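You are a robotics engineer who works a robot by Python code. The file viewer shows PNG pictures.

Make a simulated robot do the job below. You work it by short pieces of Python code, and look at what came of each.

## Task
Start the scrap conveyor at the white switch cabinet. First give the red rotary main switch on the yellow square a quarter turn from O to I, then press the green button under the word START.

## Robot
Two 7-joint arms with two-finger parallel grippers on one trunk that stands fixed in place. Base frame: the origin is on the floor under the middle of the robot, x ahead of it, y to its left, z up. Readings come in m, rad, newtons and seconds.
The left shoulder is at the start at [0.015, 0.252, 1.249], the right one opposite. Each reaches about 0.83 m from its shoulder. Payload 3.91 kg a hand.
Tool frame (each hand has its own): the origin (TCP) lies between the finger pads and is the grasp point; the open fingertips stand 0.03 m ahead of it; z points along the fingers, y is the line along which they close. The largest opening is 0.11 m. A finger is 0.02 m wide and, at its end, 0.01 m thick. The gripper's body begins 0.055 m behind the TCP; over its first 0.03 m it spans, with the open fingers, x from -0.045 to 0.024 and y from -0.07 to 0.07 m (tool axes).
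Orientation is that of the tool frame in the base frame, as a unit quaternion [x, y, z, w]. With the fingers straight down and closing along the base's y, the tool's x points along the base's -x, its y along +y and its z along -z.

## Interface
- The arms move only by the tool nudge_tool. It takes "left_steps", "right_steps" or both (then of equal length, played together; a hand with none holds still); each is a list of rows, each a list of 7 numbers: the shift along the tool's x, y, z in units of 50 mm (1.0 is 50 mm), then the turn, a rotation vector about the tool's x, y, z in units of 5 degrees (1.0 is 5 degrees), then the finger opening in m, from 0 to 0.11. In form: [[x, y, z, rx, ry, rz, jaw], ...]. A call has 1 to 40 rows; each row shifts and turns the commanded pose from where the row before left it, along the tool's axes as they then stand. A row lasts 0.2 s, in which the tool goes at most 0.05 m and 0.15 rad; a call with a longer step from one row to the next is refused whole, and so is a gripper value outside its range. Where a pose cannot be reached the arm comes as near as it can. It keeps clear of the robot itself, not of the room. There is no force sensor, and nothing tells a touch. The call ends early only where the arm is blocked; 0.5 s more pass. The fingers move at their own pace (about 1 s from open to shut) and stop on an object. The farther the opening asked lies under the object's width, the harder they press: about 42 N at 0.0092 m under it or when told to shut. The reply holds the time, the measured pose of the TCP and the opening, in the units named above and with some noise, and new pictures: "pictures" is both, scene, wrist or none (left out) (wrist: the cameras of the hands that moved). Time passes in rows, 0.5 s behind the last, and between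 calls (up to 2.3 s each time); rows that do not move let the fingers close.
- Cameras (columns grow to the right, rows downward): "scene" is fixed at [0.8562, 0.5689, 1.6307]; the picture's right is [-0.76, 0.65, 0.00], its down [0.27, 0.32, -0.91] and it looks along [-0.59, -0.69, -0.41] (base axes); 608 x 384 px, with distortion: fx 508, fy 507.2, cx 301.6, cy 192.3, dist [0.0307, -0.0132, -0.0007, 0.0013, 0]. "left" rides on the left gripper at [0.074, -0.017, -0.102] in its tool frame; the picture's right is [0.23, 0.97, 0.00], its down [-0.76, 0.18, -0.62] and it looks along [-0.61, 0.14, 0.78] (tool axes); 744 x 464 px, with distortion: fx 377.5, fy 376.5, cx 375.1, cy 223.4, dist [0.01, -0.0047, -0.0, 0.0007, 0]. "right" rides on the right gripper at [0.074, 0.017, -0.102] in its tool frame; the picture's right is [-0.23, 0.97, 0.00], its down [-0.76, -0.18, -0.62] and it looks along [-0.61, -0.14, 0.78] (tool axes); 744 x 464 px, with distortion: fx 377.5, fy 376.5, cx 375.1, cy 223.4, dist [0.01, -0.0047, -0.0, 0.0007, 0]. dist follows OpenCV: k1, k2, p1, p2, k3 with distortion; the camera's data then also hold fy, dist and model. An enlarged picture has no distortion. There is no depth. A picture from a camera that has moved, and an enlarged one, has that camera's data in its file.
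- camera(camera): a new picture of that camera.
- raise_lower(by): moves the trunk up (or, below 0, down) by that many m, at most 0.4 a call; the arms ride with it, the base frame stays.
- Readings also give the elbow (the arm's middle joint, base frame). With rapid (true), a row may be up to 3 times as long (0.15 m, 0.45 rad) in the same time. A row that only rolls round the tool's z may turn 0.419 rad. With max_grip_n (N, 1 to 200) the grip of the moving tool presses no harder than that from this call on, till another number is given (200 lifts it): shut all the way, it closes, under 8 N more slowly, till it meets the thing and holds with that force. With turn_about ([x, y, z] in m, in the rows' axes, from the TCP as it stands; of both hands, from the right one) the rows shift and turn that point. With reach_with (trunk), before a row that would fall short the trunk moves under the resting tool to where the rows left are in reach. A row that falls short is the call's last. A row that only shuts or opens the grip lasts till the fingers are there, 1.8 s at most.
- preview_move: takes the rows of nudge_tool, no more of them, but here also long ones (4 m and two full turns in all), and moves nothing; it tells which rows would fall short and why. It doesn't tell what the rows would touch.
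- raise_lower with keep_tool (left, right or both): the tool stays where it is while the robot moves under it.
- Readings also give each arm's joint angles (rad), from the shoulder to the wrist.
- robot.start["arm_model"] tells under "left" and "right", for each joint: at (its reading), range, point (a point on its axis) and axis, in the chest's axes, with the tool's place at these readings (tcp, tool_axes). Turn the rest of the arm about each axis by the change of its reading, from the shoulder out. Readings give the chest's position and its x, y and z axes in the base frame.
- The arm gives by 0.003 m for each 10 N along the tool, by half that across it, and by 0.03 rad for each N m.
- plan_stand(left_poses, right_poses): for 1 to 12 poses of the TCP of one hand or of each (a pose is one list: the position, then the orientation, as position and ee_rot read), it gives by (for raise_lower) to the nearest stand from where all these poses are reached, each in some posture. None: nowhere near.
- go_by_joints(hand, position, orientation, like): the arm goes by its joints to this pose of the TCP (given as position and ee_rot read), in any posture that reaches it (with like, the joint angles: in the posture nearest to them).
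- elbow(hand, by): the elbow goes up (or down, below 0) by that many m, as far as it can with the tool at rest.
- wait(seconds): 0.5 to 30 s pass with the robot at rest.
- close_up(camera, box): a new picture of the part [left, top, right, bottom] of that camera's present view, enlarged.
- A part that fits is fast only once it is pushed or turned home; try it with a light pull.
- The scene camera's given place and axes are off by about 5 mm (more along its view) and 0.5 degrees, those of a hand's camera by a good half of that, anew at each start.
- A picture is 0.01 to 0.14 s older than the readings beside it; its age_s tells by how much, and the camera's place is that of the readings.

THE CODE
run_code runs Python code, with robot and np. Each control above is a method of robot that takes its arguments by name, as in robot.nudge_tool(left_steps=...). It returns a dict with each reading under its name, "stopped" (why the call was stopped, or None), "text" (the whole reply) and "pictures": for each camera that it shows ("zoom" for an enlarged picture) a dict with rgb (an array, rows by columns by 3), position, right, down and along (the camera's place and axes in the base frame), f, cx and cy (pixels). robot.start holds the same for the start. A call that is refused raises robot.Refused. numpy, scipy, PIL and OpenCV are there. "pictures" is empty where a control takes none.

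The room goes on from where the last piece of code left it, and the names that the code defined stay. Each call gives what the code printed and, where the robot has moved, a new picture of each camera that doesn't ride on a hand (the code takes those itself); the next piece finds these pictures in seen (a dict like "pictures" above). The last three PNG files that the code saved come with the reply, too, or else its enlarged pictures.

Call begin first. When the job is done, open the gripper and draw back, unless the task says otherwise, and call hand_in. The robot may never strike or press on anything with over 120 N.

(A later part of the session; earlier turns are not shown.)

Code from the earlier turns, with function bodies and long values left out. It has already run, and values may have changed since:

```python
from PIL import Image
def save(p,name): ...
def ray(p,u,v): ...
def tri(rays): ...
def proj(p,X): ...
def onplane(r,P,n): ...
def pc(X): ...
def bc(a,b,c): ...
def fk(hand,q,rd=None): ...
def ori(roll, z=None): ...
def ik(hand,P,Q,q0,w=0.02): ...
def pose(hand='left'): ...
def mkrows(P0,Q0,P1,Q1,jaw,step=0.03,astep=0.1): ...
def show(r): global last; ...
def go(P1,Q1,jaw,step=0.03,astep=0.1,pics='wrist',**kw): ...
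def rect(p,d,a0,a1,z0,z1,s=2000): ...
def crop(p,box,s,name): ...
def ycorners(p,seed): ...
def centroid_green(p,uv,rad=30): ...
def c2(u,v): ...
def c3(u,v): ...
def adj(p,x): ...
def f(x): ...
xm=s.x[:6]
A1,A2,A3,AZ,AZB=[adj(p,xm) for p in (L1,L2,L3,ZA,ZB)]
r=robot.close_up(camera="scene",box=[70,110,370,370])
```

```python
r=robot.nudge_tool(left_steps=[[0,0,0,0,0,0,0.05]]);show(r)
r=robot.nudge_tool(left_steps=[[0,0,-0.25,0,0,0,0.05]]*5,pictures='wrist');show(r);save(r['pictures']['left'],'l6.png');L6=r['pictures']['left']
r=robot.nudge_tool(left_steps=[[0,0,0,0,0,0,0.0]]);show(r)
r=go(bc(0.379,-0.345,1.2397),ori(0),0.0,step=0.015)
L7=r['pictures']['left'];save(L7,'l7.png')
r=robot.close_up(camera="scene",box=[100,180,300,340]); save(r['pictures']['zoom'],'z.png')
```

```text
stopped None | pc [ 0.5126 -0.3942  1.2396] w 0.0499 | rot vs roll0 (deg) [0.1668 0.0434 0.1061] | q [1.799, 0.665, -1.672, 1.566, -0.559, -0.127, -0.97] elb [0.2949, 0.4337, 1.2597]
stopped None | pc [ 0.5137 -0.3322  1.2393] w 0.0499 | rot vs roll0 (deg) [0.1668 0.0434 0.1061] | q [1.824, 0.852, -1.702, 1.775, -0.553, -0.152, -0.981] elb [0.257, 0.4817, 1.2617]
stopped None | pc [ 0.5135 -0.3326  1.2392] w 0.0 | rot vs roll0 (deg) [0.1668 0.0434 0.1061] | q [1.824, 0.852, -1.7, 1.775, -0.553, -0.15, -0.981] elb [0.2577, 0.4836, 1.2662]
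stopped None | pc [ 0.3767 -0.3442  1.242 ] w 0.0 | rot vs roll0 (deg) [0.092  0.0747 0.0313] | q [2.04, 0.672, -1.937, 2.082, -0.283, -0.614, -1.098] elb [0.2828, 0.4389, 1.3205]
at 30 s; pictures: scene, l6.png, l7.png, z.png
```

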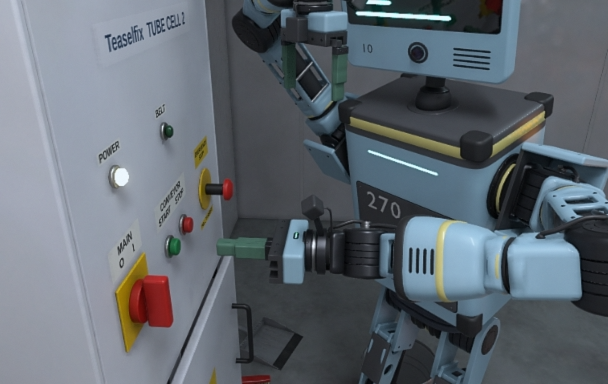

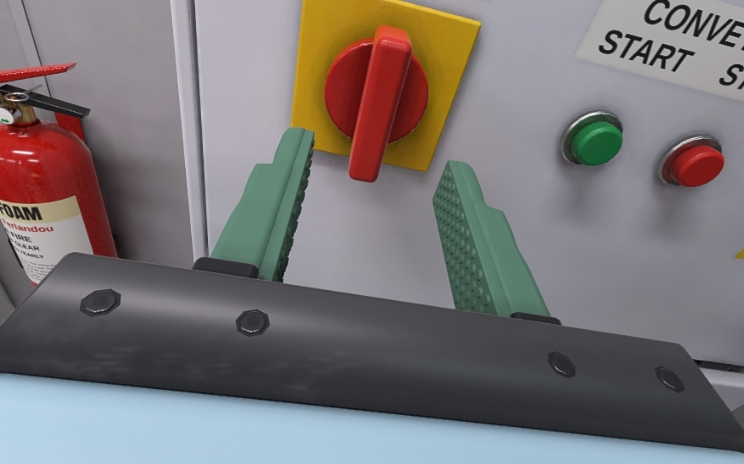

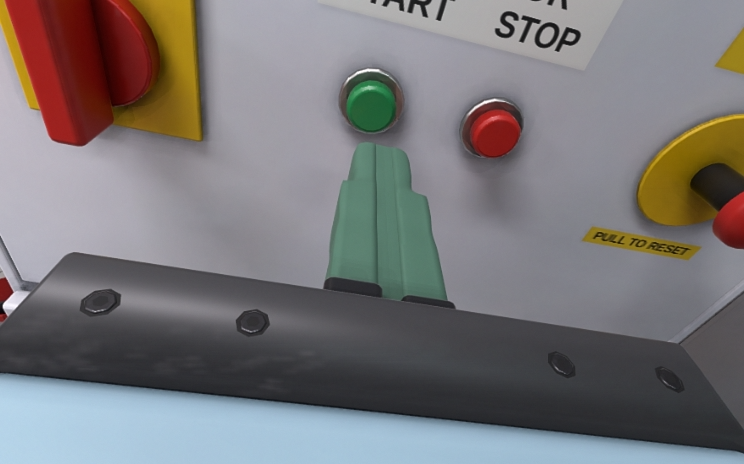

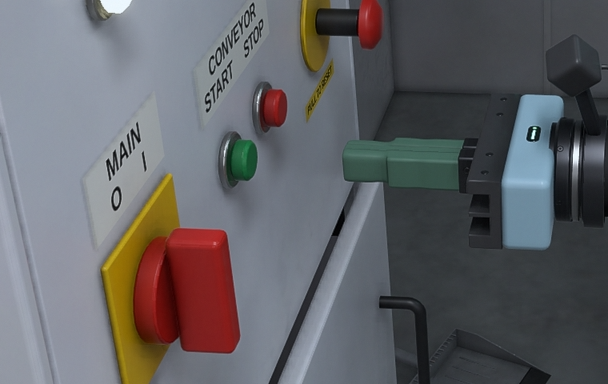

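```python
X,e=tri([ray(A2,576,116),ray(A3,338.5,231),ray(AZB,232,287),ray(adj(L6,xm),599,146),ray(adj(L7,xm),371,111)]);print('green front',pc(X),e)
G=pc(X)
r=go(bc(G[0],-0.388,G[2]),ori(0),0.0,step=0.008)
L8=r['pictures']['left'];save(L8,'l7.png')
r=robot.close_up(camera="scene",box=[140,205,260,281]); save(r['pictures']['zoom'],'z.png');Z8=r['pictures']['zoom']
```

```text
green front [ 0.3781 -0.4318  1.2394] [0.00010207469309540034, 0.0006831329485030845, 0.0015339840589589063, 0.001110125762258648, 0.0006891005088590869]
stopped None | pc [ 0.3767 -0.389   1.2382] w 0.0 | rot vs roll0 (deg) [-0.014   0.0072 -0.4363] | q [1.997, 0.557, -1.904, 1.927, -0.284, -0.578, -1.079] elb [0.3024, 0.401, 1.3126]
at 32 s; pictures: scene, l7.png, z.png
```

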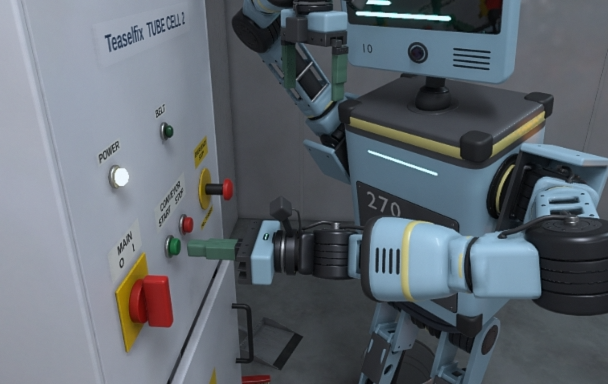

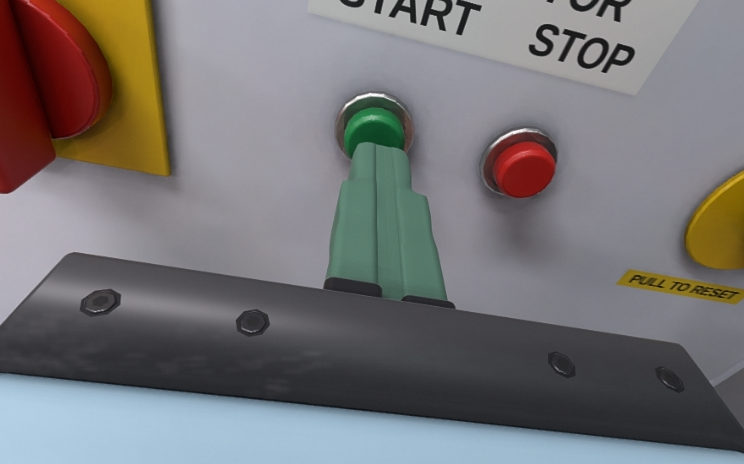

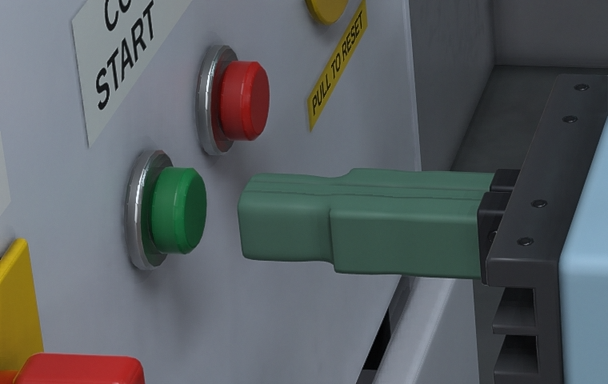

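```python
def belt():
    s=robot.camera(camera='scene')['pictures']['scene'];return np.asarray(s['rgb'])[127:136,165:172].reshape(-1,3).mean(0)
print(belt())
r=robot.nudge_tool(left_steps=[[0.02,-0.02,0.08,0,0,0,0.0],[0,0,0.08,0,0,0,0.0],[0,0,0.08,0,0,0,0.0]]);show(r);print(belt())
r=robot.close_up(camera="scene",box=[140,205,260,281]); save(r['pictures']['zoom'],'z1.png')
r=robot.nudge_tool(left_steps=[[0,0,0.04,0,0,0,0.0]]*2,pictures='wrist');show(r);print(belt());save(r['pictures']['left'],'l7.png')
r=robot.close_up(camera="scene",box=[140,205,260,281]); save(r['pictures']['zoom'],'z2.png')
```

```text
[31.0635 54.2063 43.    ]
stopped None | pc [ 0.3783 -0.4002  1.2393] w 0.0 | rot vs roll0 (deg) [-0.0887 -0.0241 -0.3615] | q [1.988, 0.527, -1.895, 1.88, -0.284, -0.562, -1.073] elb [0.3105, 0.3939, 1.3122]
[31.     53.7619 42.3016]
stopped None | pc [ 0.3792 -0.404   1.2391] w 0.0 | rot vs roll0 (deg) [ 0.0173  0.0819 -0.4047] | q [1.986, 0.518, -1.894, 1.866, -0.284, -0.559, -1.072] elb [0.3122, 0.3932, 1.3092]
[30.7937 53.6667 42.3333]
at 33 s; pictures: scene, z1.png, l7.png, z2.png
```

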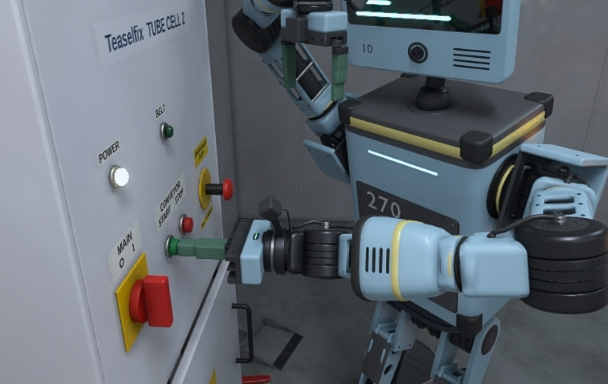

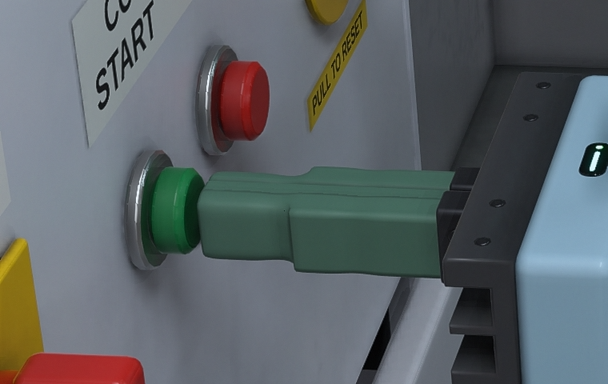

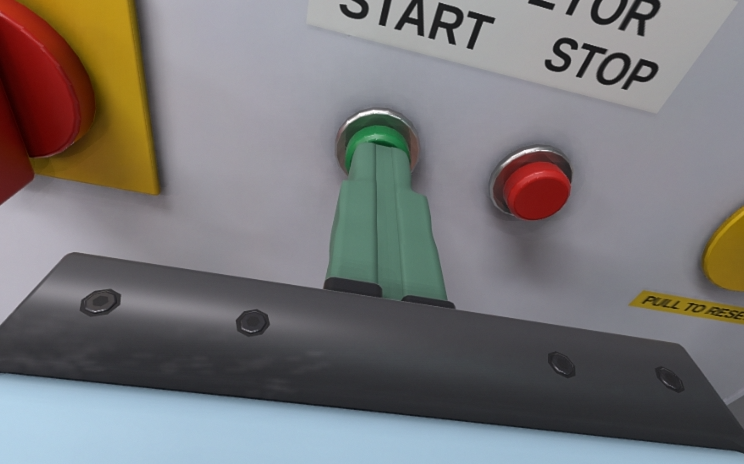

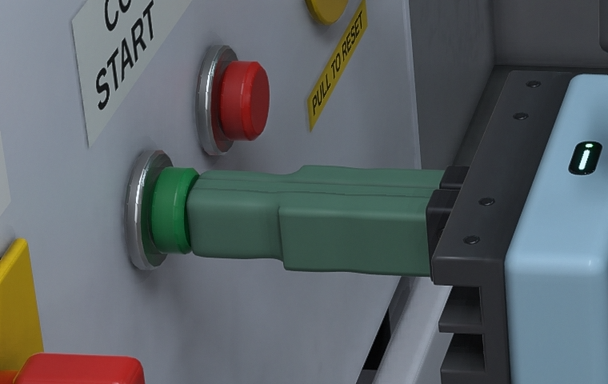

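```python
for i in range(5):
    r=robot.nudge_tool(left_steps=[[0,0,0.04,0,0,0,0.0]]);show(r);b=belt();print(b)
    if b[1]>100:break
r=robot.close_up(camera="scene",box=[140,205,260,281]); save(r['pictures']['zoom'],'z2.png')
```

```text
stopped None | pc [ 0.379  -0.4058  1.2409] w 0.0 | rot vs roll0 (deg) [-0.0887  0.1253 -0.2988] | q [1.981, 0.513, -1.892, 1.859, -0.288, -0.557, -1.072] elb [0.3108, 0.3891, 1.3122]
[30.6508 53.5714 42.4444]
stopped None | pc [ 0.3782 -0.4083  1.2402] w 0.0 | rot vs roll0 (deg) [ 0.0173  0.0819 -0.4047] | q [1.981, 0.51, -1.892, 1.854, -0.284, -0.553, -1.072] elb [0.3117, 0.3915, 1.3119]
[233.619  249.3175 251.1587]
at 35 s; pictures: scene, z2.png
```

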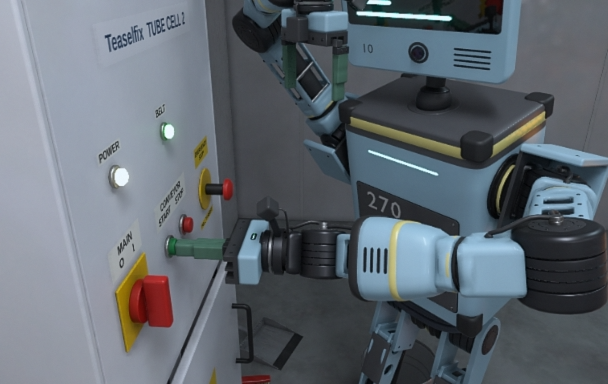

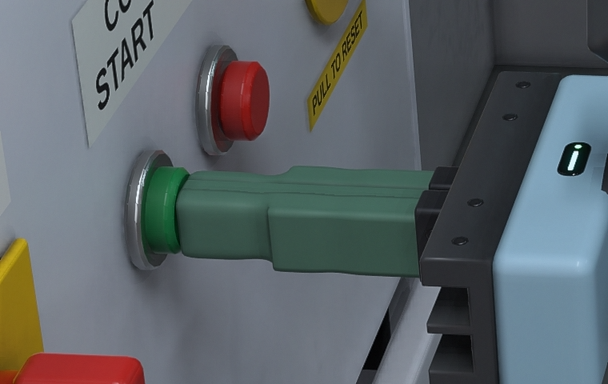

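```python
r=robot.nudge_tool(left_steps=[[0,0,-0.3,0,0,0,0.0]]*5);show(r);print(belt())
r=go(bc(0.47,-0.21,1.30),ori(0),0.11,step=0.02)
r=robot.wait(seconds=6);show(r);print(belt())
Lf=robot.camera(camera='left')['pictures']['left'];save(Lf,'l.png')
Image.fromarray(rect(adj(Lf,xm),-0.444,0.6,0.15,1.38,1.1)).save('rect.png')
r=robot.close_up(camera="scene",box=[70,90,300,370]); save(r['pictures']['zoom'],'z.png')
```

```text
stopped None | pc [ 0.3814 -0.3334  1.2391] w 0.0 | rot vs roll0 (deg) [-0.014   0.0072 -0.4363] | q [2.037, 0.714, -1.937, 2.11, -0.298, -0.604, -1.093] elb [0.2753, 0.4491, 1.314]
[233.0159 248.9365 250.5238]
stopped None | pc [ 0.4687 -0.2096  1.3005] w 0.1101 | rot vs roll0 (deg) [-0.1948  0.0434  0.1061] | q [2.297, 1.185, -2.026, 2.203, -0.197, -0.182, -1.176] elb [0.1474, 0.5501, 1.3133]
stopped None | pc [ 0.4686 -0.2097  1.3005] w 0.1101 | rot vs roll0 (deg) [-0.1948  0.0434  0.1061] | q [2.297, 1.185, -2.026, 2.203, -0.199, -0.183, -1.176] elb [0.1523, 0.5515, 1.315]
[233.3016 249.2063 251.0317]
at 50 s; pictures: scene, l.png, rect.png, z.png
```

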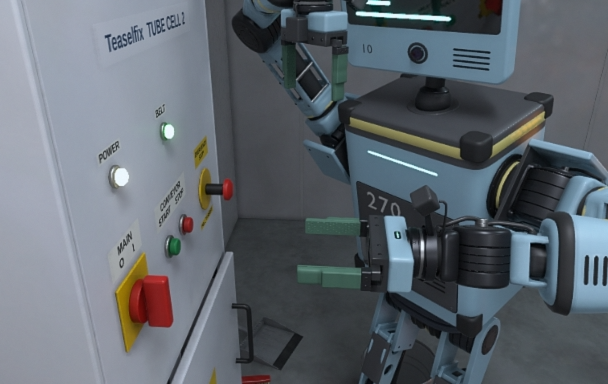

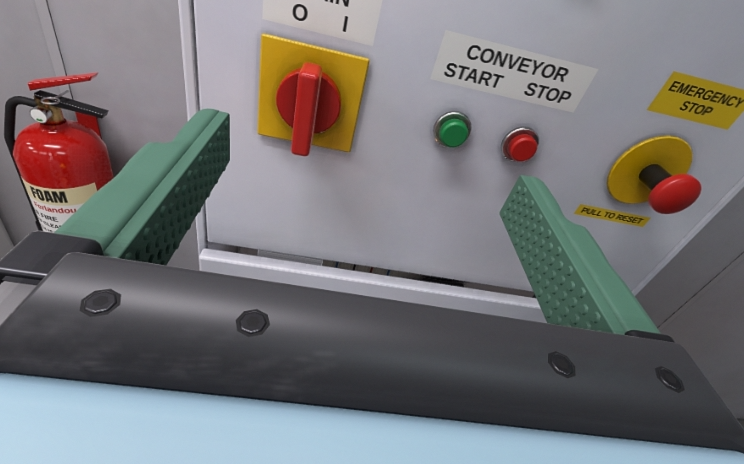

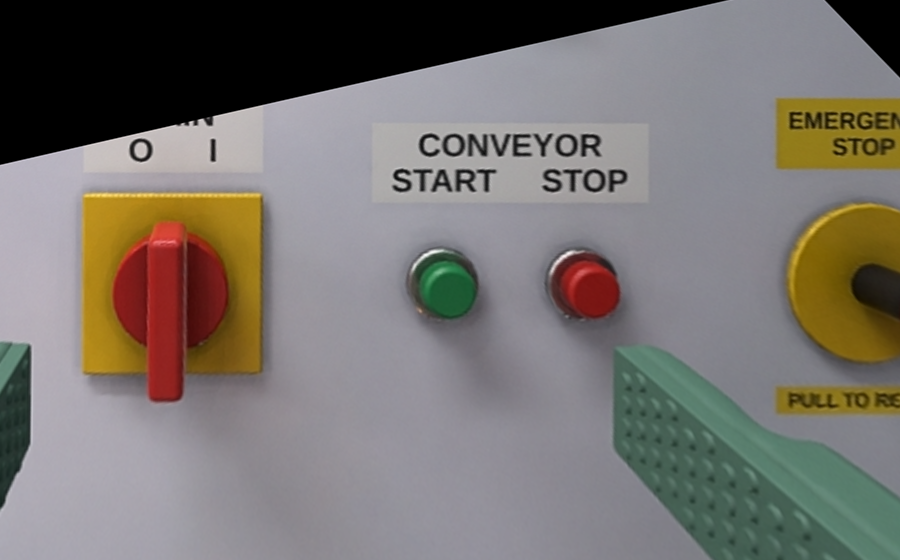

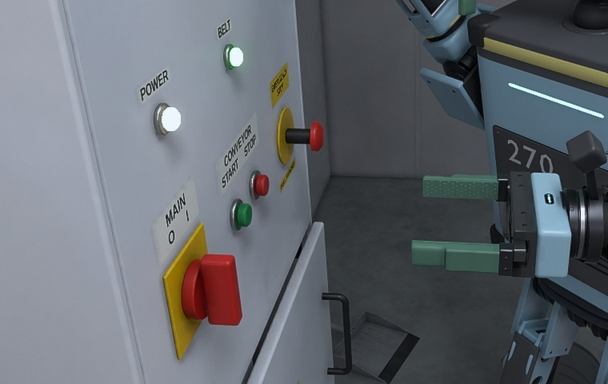

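Request:
hand_in()

```text
Handed in.
```

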